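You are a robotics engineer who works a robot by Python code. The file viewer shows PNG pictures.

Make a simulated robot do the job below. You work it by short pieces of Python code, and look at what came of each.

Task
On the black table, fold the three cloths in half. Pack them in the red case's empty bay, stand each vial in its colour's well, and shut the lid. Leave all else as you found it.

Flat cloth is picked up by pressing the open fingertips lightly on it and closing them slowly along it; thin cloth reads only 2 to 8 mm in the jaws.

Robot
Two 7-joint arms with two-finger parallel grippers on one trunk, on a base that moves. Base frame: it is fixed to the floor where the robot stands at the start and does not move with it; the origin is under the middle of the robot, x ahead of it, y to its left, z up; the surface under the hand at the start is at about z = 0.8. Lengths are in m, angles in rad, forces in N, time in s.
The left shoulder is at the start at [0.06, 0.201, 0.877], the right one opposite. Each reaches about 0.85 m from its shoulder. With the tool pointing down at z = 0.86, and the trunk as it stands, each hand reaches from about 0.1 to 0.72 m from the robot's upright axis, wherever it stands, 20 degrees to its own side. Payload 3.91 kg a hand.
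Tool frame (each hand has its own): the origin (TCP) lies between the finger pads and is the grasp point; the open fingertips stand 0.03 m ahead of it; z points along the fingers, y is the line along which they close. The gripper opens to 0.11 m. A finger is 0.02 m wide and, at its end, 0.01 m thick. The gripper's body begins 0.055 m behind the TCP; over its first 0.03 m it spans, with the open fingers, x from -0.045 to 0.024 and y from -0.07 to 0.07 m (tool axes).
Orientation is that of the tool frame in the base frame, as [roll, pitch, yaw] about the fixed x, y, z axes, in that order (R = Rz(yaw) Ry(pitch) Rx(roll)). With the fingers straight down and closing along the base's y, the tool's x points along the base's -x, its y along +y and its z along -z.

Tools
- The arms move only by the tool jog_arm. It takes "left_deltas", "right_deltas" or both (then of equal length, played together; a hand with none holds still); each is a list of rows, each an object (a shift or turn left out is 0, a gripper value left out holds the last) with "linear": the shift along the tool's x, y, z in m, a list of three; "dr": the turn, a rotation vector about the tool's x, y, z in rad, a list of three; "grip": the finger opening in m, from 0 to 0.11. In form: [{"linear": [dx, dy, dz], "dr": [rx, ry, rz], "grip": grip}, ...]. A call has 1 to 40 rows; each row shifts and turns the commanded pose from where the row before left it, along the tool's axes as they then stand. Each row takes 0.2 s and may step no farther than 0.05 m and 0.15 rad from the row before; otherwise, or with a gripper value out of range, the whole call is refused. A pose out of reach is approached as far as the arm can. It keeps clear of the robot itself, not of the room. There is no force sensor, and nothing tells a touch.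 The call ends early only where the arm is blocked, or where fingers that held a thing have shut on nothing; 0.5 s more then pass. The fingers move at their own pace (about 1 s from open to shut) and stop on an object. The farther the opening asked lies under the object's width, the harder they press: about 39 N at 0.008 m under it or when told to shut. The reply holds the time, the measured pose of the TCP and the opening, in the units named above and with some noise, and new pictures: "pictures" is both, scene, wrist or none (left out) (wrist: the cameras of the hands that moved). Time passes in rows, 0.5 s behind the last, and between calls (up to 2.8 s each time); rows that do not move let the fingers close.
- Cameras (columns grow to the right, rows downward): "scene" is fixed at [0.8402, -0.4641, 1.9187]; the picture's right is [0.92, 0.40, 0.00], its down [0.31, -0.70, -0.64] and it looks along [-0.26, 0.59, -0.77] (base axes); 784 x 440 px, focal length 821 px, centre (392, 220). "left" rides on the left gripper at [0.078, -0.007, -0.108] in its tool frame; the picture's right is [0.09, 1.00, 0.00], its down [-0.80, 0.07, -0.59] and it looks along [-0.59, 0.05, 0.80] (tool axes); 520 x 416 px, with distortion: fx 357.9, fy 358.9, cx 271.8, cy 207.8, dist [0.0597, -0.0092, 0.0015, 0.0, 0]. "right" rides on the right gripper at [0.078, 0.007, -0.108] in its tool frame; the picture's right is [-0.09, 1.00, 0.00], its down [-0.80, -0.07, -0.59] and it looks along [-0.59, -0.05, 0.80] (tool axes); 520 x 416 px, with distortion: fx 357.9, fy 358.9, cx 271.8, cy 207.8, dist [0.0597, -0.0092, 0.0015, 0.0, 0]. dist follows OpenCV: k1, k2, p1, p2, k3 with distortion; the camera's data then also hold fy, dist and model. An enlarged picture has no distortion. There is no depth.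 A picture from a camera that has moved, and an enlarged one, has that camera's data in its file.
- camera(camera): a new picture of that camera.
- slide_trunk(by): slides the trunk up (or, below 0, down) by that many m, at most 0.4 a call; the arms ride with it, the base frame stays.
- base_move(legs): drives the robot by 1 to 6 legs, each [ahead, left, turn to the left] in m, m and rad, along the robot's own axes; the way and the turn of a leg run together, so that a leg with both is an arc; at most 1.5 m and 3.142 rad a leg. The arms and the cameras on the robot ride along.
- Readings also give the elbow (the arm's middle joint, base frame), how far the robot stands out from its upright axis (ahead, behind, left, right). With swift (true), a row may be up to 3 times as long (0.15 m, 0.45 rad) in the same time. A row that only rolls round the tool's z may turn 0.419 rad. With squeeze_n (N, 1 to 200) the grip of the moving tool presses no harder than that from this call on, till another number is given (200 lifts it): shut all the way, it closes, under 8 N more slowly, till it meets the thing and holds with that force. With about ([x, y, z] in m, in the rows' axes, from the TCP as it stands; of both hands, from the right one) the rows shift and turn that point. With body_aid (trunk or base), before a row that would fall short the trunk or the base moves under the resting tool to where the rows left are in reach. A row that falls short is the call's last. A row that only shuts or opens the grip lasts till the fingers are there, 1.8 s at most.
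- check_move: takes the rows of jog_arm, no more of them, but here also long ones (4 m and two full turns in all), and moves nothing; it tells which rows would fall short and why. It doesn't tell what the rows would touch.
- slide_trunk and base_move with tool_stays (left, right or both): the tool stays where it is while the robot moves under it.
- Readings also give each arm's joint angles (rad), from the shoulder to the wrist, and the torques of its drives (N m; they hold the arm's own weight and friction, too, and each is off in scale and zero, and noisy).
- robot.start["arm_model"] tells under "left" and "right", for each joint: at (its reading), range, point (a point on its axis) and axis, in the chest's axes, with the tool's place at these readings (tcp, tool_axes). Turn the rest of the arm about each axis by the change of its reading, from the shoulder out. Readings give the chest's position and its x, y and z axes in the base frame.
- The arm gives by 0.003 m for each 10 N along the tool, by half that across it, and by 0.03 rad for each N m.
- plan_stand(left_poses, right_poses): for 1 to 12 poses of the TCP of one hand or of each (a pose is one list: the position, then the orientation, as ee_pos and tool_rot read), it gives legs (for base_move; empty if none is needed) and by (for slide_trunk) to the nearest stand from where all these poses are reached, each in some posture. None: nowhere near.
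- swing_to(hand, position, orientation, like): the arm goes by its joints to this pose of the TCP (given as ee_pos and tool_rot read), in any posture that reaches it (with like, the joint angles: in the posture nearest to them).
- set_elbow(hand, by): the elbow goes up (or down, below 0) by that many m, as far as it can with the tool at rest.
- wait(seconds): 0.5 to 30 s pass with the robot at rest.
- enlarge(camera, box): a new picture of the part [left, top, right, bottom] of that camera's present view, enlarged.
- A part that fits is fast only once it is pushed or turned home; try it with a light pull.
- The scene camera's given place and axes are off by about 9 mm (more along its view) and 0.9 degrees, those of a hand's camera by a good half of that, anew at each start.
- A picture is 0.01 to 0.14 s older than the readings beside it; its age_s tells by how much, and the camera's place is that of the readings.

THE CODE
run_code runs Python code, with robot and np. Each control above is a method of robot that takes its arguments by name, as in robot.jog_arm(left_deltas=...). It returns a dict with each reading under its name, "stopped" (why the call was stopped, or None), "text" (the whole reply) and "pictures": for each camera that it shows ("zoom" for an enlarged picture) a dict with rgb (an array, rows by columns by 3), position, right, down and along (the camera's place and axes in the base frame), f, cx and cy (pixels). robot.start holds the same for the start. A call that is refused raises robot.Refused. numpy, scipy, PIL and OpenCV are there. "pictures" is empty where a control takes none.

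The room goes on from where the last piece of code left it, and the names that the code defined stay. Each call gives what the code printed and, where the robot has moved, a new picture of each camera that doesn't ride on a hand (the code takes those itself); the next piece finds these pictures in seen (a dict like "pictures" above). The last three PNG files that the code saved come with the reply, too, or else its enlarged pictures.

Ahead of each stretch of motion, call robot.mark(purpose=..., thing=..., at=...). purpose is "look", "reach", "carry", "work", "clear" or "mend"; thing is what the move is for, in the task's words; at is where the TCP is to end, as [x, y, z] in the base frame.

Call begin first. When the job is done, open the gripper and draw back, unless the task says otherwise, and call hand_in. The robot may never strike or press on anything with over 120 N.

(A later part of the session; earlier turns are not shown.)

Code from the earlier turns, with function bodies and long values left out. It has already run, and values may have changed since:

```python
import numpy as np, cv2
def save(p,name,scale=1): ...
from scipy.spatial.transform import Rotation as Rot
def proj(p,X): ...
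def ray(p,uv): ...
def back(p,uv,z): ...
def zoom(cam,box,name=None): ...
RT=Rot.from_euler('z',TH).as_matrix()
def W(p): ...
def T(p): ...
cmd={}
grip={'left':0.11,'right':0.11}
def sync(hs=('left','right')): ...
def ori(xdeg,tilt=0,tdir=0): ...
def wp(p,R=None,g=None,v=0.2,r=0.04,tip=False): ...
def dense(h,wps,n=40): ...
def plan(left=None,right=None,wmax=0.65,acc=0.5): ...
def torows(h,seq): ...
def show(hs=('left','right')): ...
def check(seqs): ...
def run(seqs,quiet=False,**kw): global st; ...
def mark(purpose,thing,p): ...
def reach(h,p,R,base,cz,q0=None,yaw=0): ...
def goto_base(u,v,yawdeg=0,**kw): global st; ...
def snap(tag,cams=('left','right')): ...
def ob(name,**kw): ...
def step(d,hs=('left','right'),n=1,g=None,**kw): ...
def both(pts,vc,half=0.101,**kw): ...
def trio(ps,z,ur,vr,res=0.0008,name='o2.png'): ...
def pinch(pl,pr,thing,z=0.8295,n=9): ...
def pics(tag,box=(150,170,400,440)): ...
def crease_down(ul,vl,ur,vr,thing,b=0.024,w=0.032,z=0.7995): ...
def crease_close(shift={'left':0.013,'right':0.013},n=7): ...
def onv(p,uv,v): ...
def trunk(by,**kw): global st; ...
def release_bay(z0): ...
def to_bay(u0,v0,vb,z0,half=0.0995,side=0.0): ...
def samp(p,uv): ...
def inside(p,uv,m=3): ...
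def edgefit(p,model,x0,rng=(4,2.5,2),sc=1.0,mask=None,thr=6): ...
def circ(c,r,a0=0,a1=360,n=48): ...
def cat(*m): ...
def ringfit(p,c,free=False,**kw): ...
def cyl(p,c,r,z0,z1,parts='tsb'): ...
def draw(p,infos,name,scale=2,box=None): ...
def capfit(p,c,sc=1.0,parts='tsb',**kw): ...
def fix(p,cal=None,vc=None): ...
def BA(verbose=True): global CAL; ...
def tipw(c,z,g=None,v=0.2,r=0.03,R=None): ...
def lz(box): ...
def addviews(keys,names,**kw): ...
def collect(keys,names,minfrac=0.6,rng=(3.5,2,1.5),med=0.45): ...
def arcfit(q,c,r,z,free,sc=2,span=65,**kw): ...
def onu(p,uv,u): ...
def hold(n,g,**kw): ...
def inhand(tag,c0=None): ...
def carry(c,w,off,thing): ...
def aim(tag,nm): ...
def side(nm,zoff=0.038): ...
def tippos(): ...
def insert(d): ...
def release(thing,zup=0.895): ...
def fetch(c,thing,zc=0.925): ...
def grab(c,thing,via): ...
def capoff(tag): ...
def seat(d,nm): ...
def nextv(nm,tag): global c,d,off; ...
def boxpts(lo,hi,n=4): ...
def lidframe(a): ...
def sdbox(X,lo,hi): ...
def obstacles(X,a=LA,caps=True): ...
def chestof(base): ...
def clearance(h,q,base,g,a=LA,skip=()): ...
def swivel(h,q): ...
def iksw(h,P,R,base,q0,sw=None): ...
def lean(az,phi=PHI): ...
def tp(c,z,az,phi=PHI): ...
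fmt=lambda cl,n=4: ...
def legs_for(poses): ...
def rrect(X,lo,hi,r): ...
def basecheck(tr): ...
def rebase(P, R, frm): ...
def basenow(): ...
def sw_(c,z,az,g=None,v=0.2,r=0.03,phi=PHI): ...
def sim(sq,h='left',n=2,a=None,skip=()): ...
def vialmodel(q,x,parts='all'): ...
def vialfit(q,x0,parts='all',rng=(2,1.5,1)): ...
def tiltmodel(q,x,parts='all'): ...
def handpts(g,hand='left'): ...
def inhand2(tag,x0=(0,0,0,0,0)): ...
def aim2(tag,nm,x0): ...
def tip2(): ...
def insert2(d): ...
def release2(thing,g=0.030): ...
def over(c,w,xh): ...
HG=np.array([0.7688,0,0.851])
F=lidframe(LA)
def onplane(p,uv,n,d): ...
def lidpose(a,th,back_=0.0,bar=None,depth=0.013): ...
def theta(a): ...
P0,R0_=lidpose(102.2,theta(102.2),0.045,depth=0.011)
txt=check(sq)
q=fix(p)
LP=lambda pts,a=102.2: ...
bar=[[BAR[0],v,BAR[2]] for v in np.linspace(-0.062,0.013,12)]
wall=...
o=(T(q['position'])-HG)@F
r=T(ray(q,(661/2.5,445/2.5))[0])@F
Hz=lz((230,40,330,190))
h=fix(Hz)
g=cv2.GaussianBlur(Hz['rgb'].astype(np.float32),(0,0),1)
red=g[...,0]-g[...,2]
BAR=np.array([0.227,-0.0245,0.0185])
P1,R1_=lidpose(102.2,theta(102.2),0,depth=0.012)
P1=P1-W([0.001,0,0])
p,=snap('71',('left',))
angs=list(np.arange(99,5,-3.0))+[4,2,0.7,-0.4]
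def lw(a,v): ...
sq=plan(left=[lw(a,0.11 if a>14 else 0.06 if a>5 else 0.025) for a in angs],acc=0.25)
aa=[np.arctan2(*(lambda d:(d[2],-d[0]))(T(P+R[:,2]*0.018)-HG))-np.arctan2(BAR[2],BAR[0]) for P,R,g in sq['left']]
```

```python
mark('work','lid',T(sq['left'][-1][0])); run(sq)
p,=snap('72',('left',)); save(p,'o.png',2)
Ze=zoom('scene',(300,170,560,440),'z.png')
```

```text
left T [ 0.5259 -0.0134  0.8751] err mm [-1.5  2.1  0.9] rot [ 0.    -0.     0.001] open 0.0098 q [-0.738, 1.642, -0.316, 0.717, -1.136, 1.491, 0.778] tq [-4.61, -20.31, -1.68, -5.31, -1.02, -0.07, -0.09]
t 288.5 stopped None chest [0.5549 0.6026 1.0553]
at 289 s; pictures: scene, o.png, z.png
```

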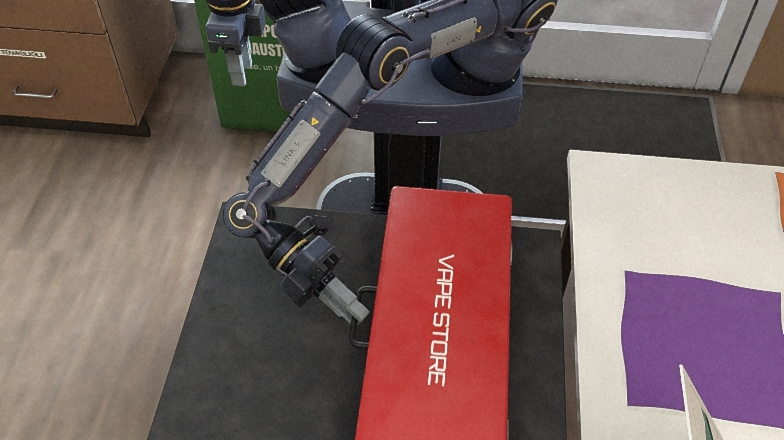

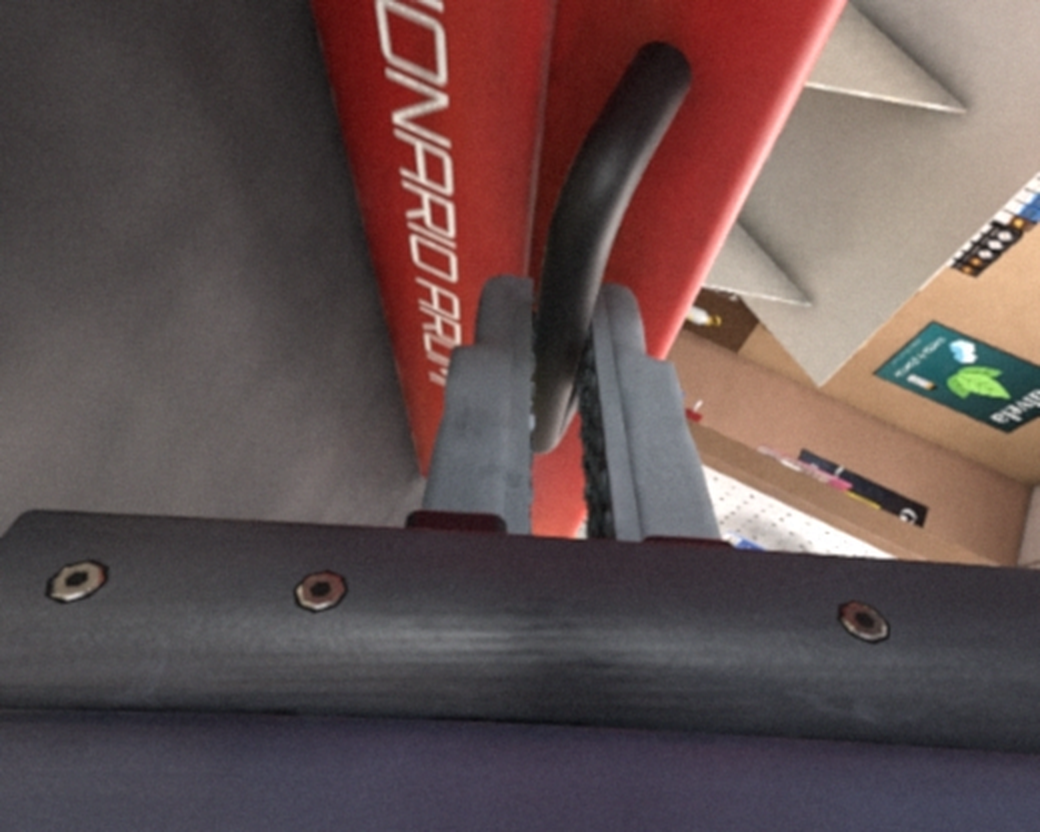

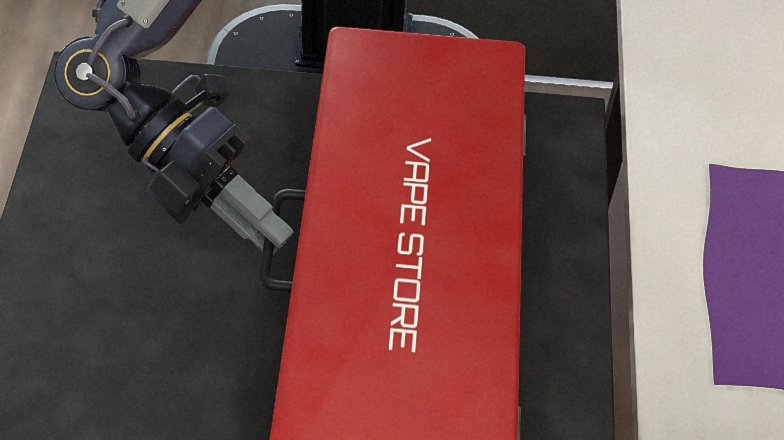

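```python
z=lz((220,0,330,140)); save(z,'o0.png',2)
P,R=cmd['left']; P=P+W([0,0,0.001]); mark('clear','lid',[0.47,0.09,0.98])
grip['left']=0.022
Pb=P-R[:,2]*0.045
sq=plan(left=[dict(P=Pb,R=R,g=0.026,v=0.08,r=0.02),dict(P=W([0.465,0.085,0.975]),R=RT@Rot.from_euler('y',-40,degrees=True).as_matrix()@RT.T@lean(90,25),g=0.08,v=0.18,r=0)])
grip['left']=0.0; sq['left']=[(P,R,0.022)]+sq['left']
sim(sq,n=2,a=[0]*len(sq['left']),skip=('hand-handle',))
```

```text
0 [ 0.551 -0.03   0.865] [-0.73  1.65 -0.32  0.71 -1.14  1.49  0.77] 0.0001 -3 [('hand-lid', 0.003), ('hand-case', 0.016), ('hand-table', 0.025)]
2 [ 0.53  -0.017  0.874] [-0.77  1.65 -0.3   0.69 -1.12  1.53  0.76] 0.0001 -3 [('hand-lid', 0.023), ('hand-table', 0.034), ('hand-case', 0.039)]
4 [0.511 0.003 0.891] [-0.81  1.58 -0.26  0.75 -1.08  1.55  0.79] 0.0001 -1 [('hand-lid', 0.044), ('hand-table', 0.057), ('hand-case', 0.064)]
6 [0.495 0.044 0.928] [-0.86  1.35 -0.17  0.97 -0.98  1.49  0.92] 0.0001 4 [('hand-lid', 0.075), ('hand-caps', 0.08), ('hand-table', 0.094)]
8 [0.482 0.072 0.954] [-0.88  1.2  -0.12  1.09 -0.91  1.45  0.98] 0.0 7 [('hand-lid', 0.1), ('hand-caps', 0.101), ('hand-table', 0.119)]
9 every row is in reach
at 289 s; pictures: scene, o0.png
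```

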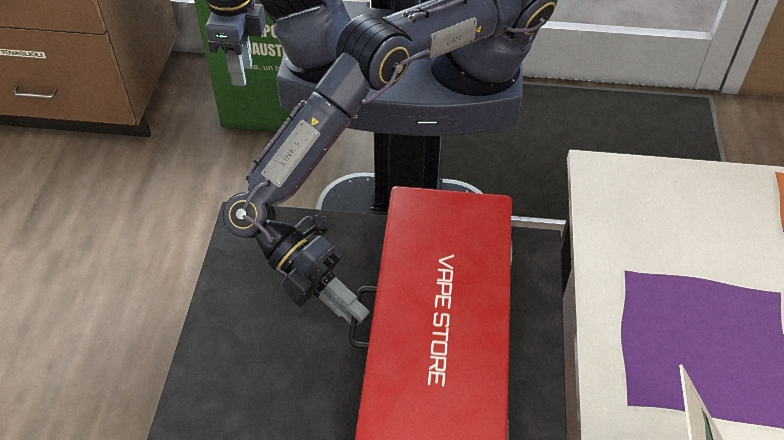

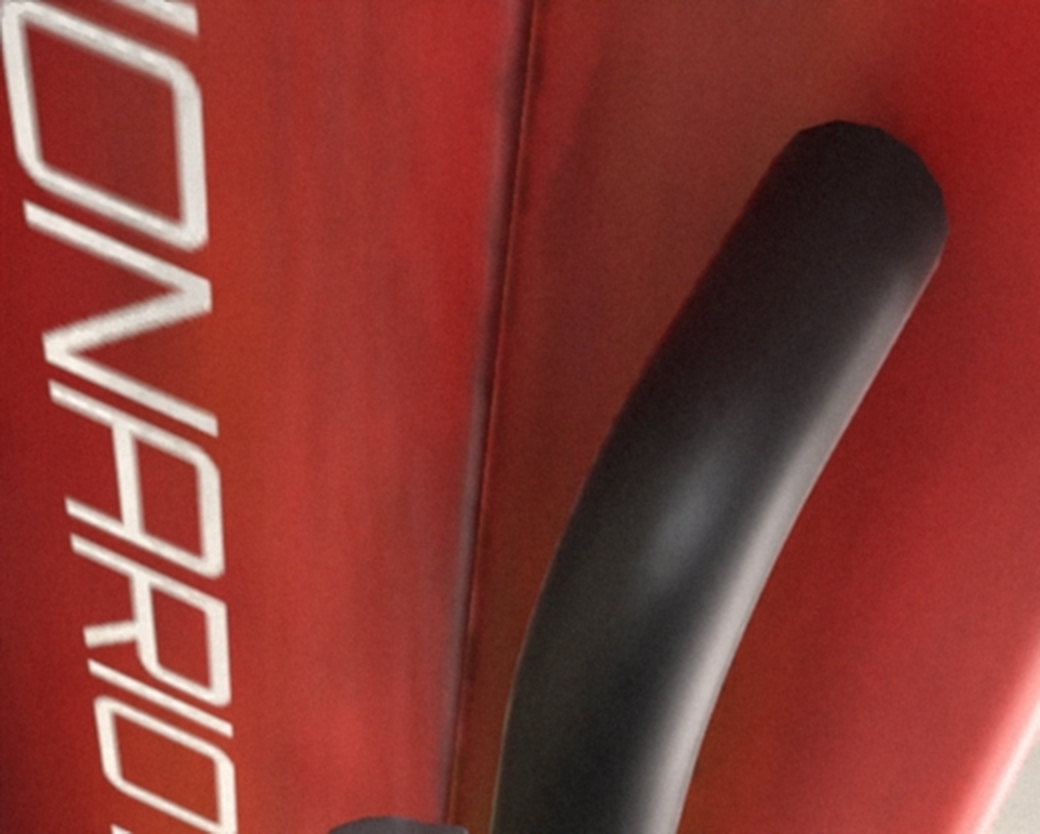

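```python
grip['left']=0.022
sq=plan(left=[dict(P=Pb,R=R,g=0.026,v=0.08,r=0.02),dict(P=W([0.485,0.05,0.98]),R=RT@Rot.from_euler('y',-32,degrees=True).as_matrix()@RT.T@lean(90,22),g=0.09,v=0.18,r=0)])
grip['left']=0.0; sq['left']=[(P,R,0.022)]+sq['left']
txt=check(sq); print(txt); assert 'every row' in txt
mark('clear','lid',[0.485,0.05,0.98]); run(sq)
p,s=snap('73',('left','scene')); save(p,'o.png',2)
z=lz((100,0,420,200)); save(z,'o2.png',2)
q=fix(s)
print('lid top corners',T(back(q,(393,187),0.888)),T(back(q,(512,196),0.888)),T(back(q,(356,439),0.888)),T(back(q,(509,439),0.888)))
Ze=zoom('scene',(330,170,600,440),'z.png')
```

```text
every row is in reach
left T [0.4848 0.0511 0.9798] err mm [-0.2  1.1 -0.2] rot [-0.002 -0.001 -0.007] open 0.0897 q [-0.771, 1.145, -0.072, 1.059, -0.878, 1.377, 0.929] tq [-6.29, -18.78, 0.48, -5.9, -0.52, 0.37, -0.08]
t 291.4 stopped None chest [0.555  0.602  1.0548]
lid top corners [0.5709 0.2231 0.888 ] [0.769  0.2234 0.888 ] [ 0.5665 -0.2278  0.888 ] [ 0.7679 -0.2074  0.888 ]
at 291 s; pictures: scene, o.png, o2.png, z.png
```

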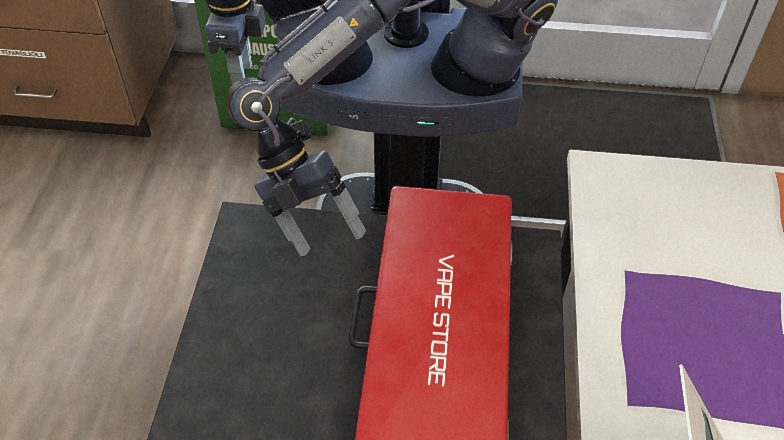

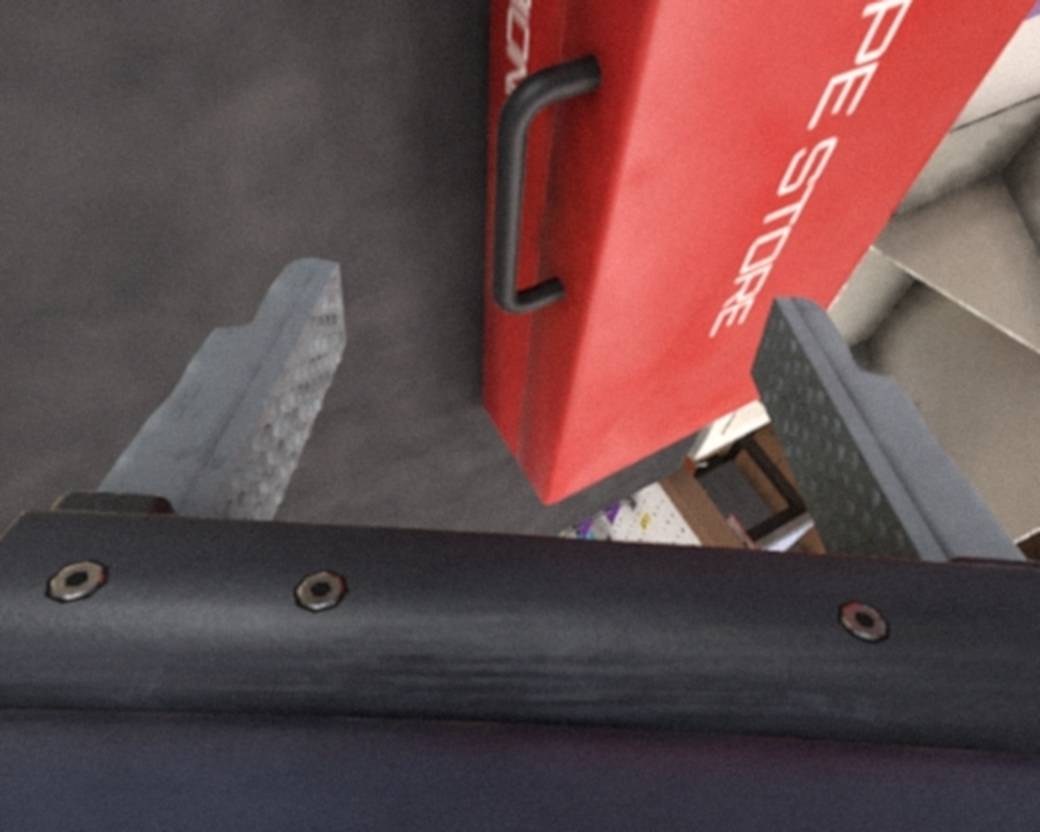

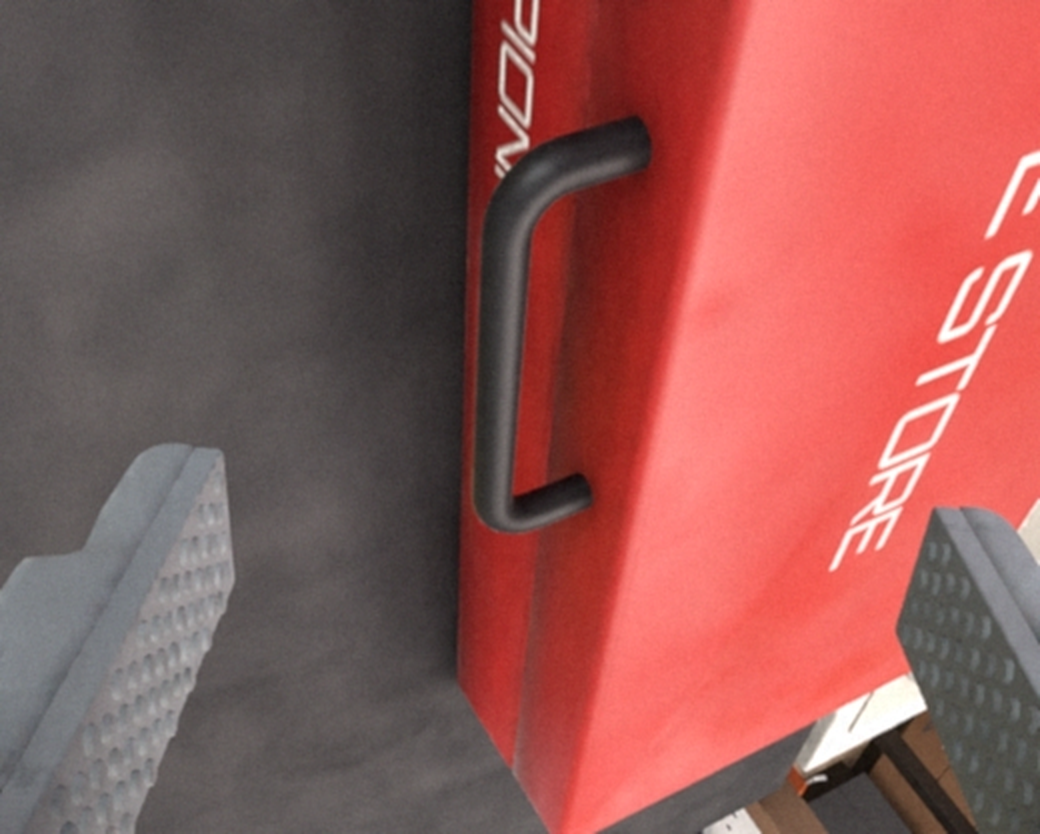

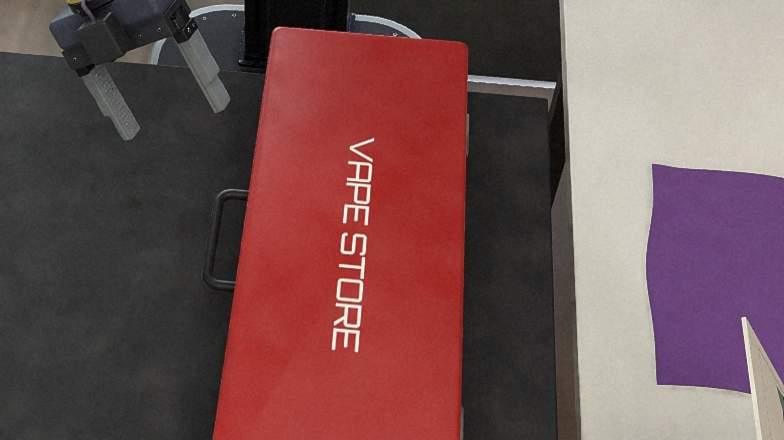

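Request:
hand_in()

```text
Handed in.
```

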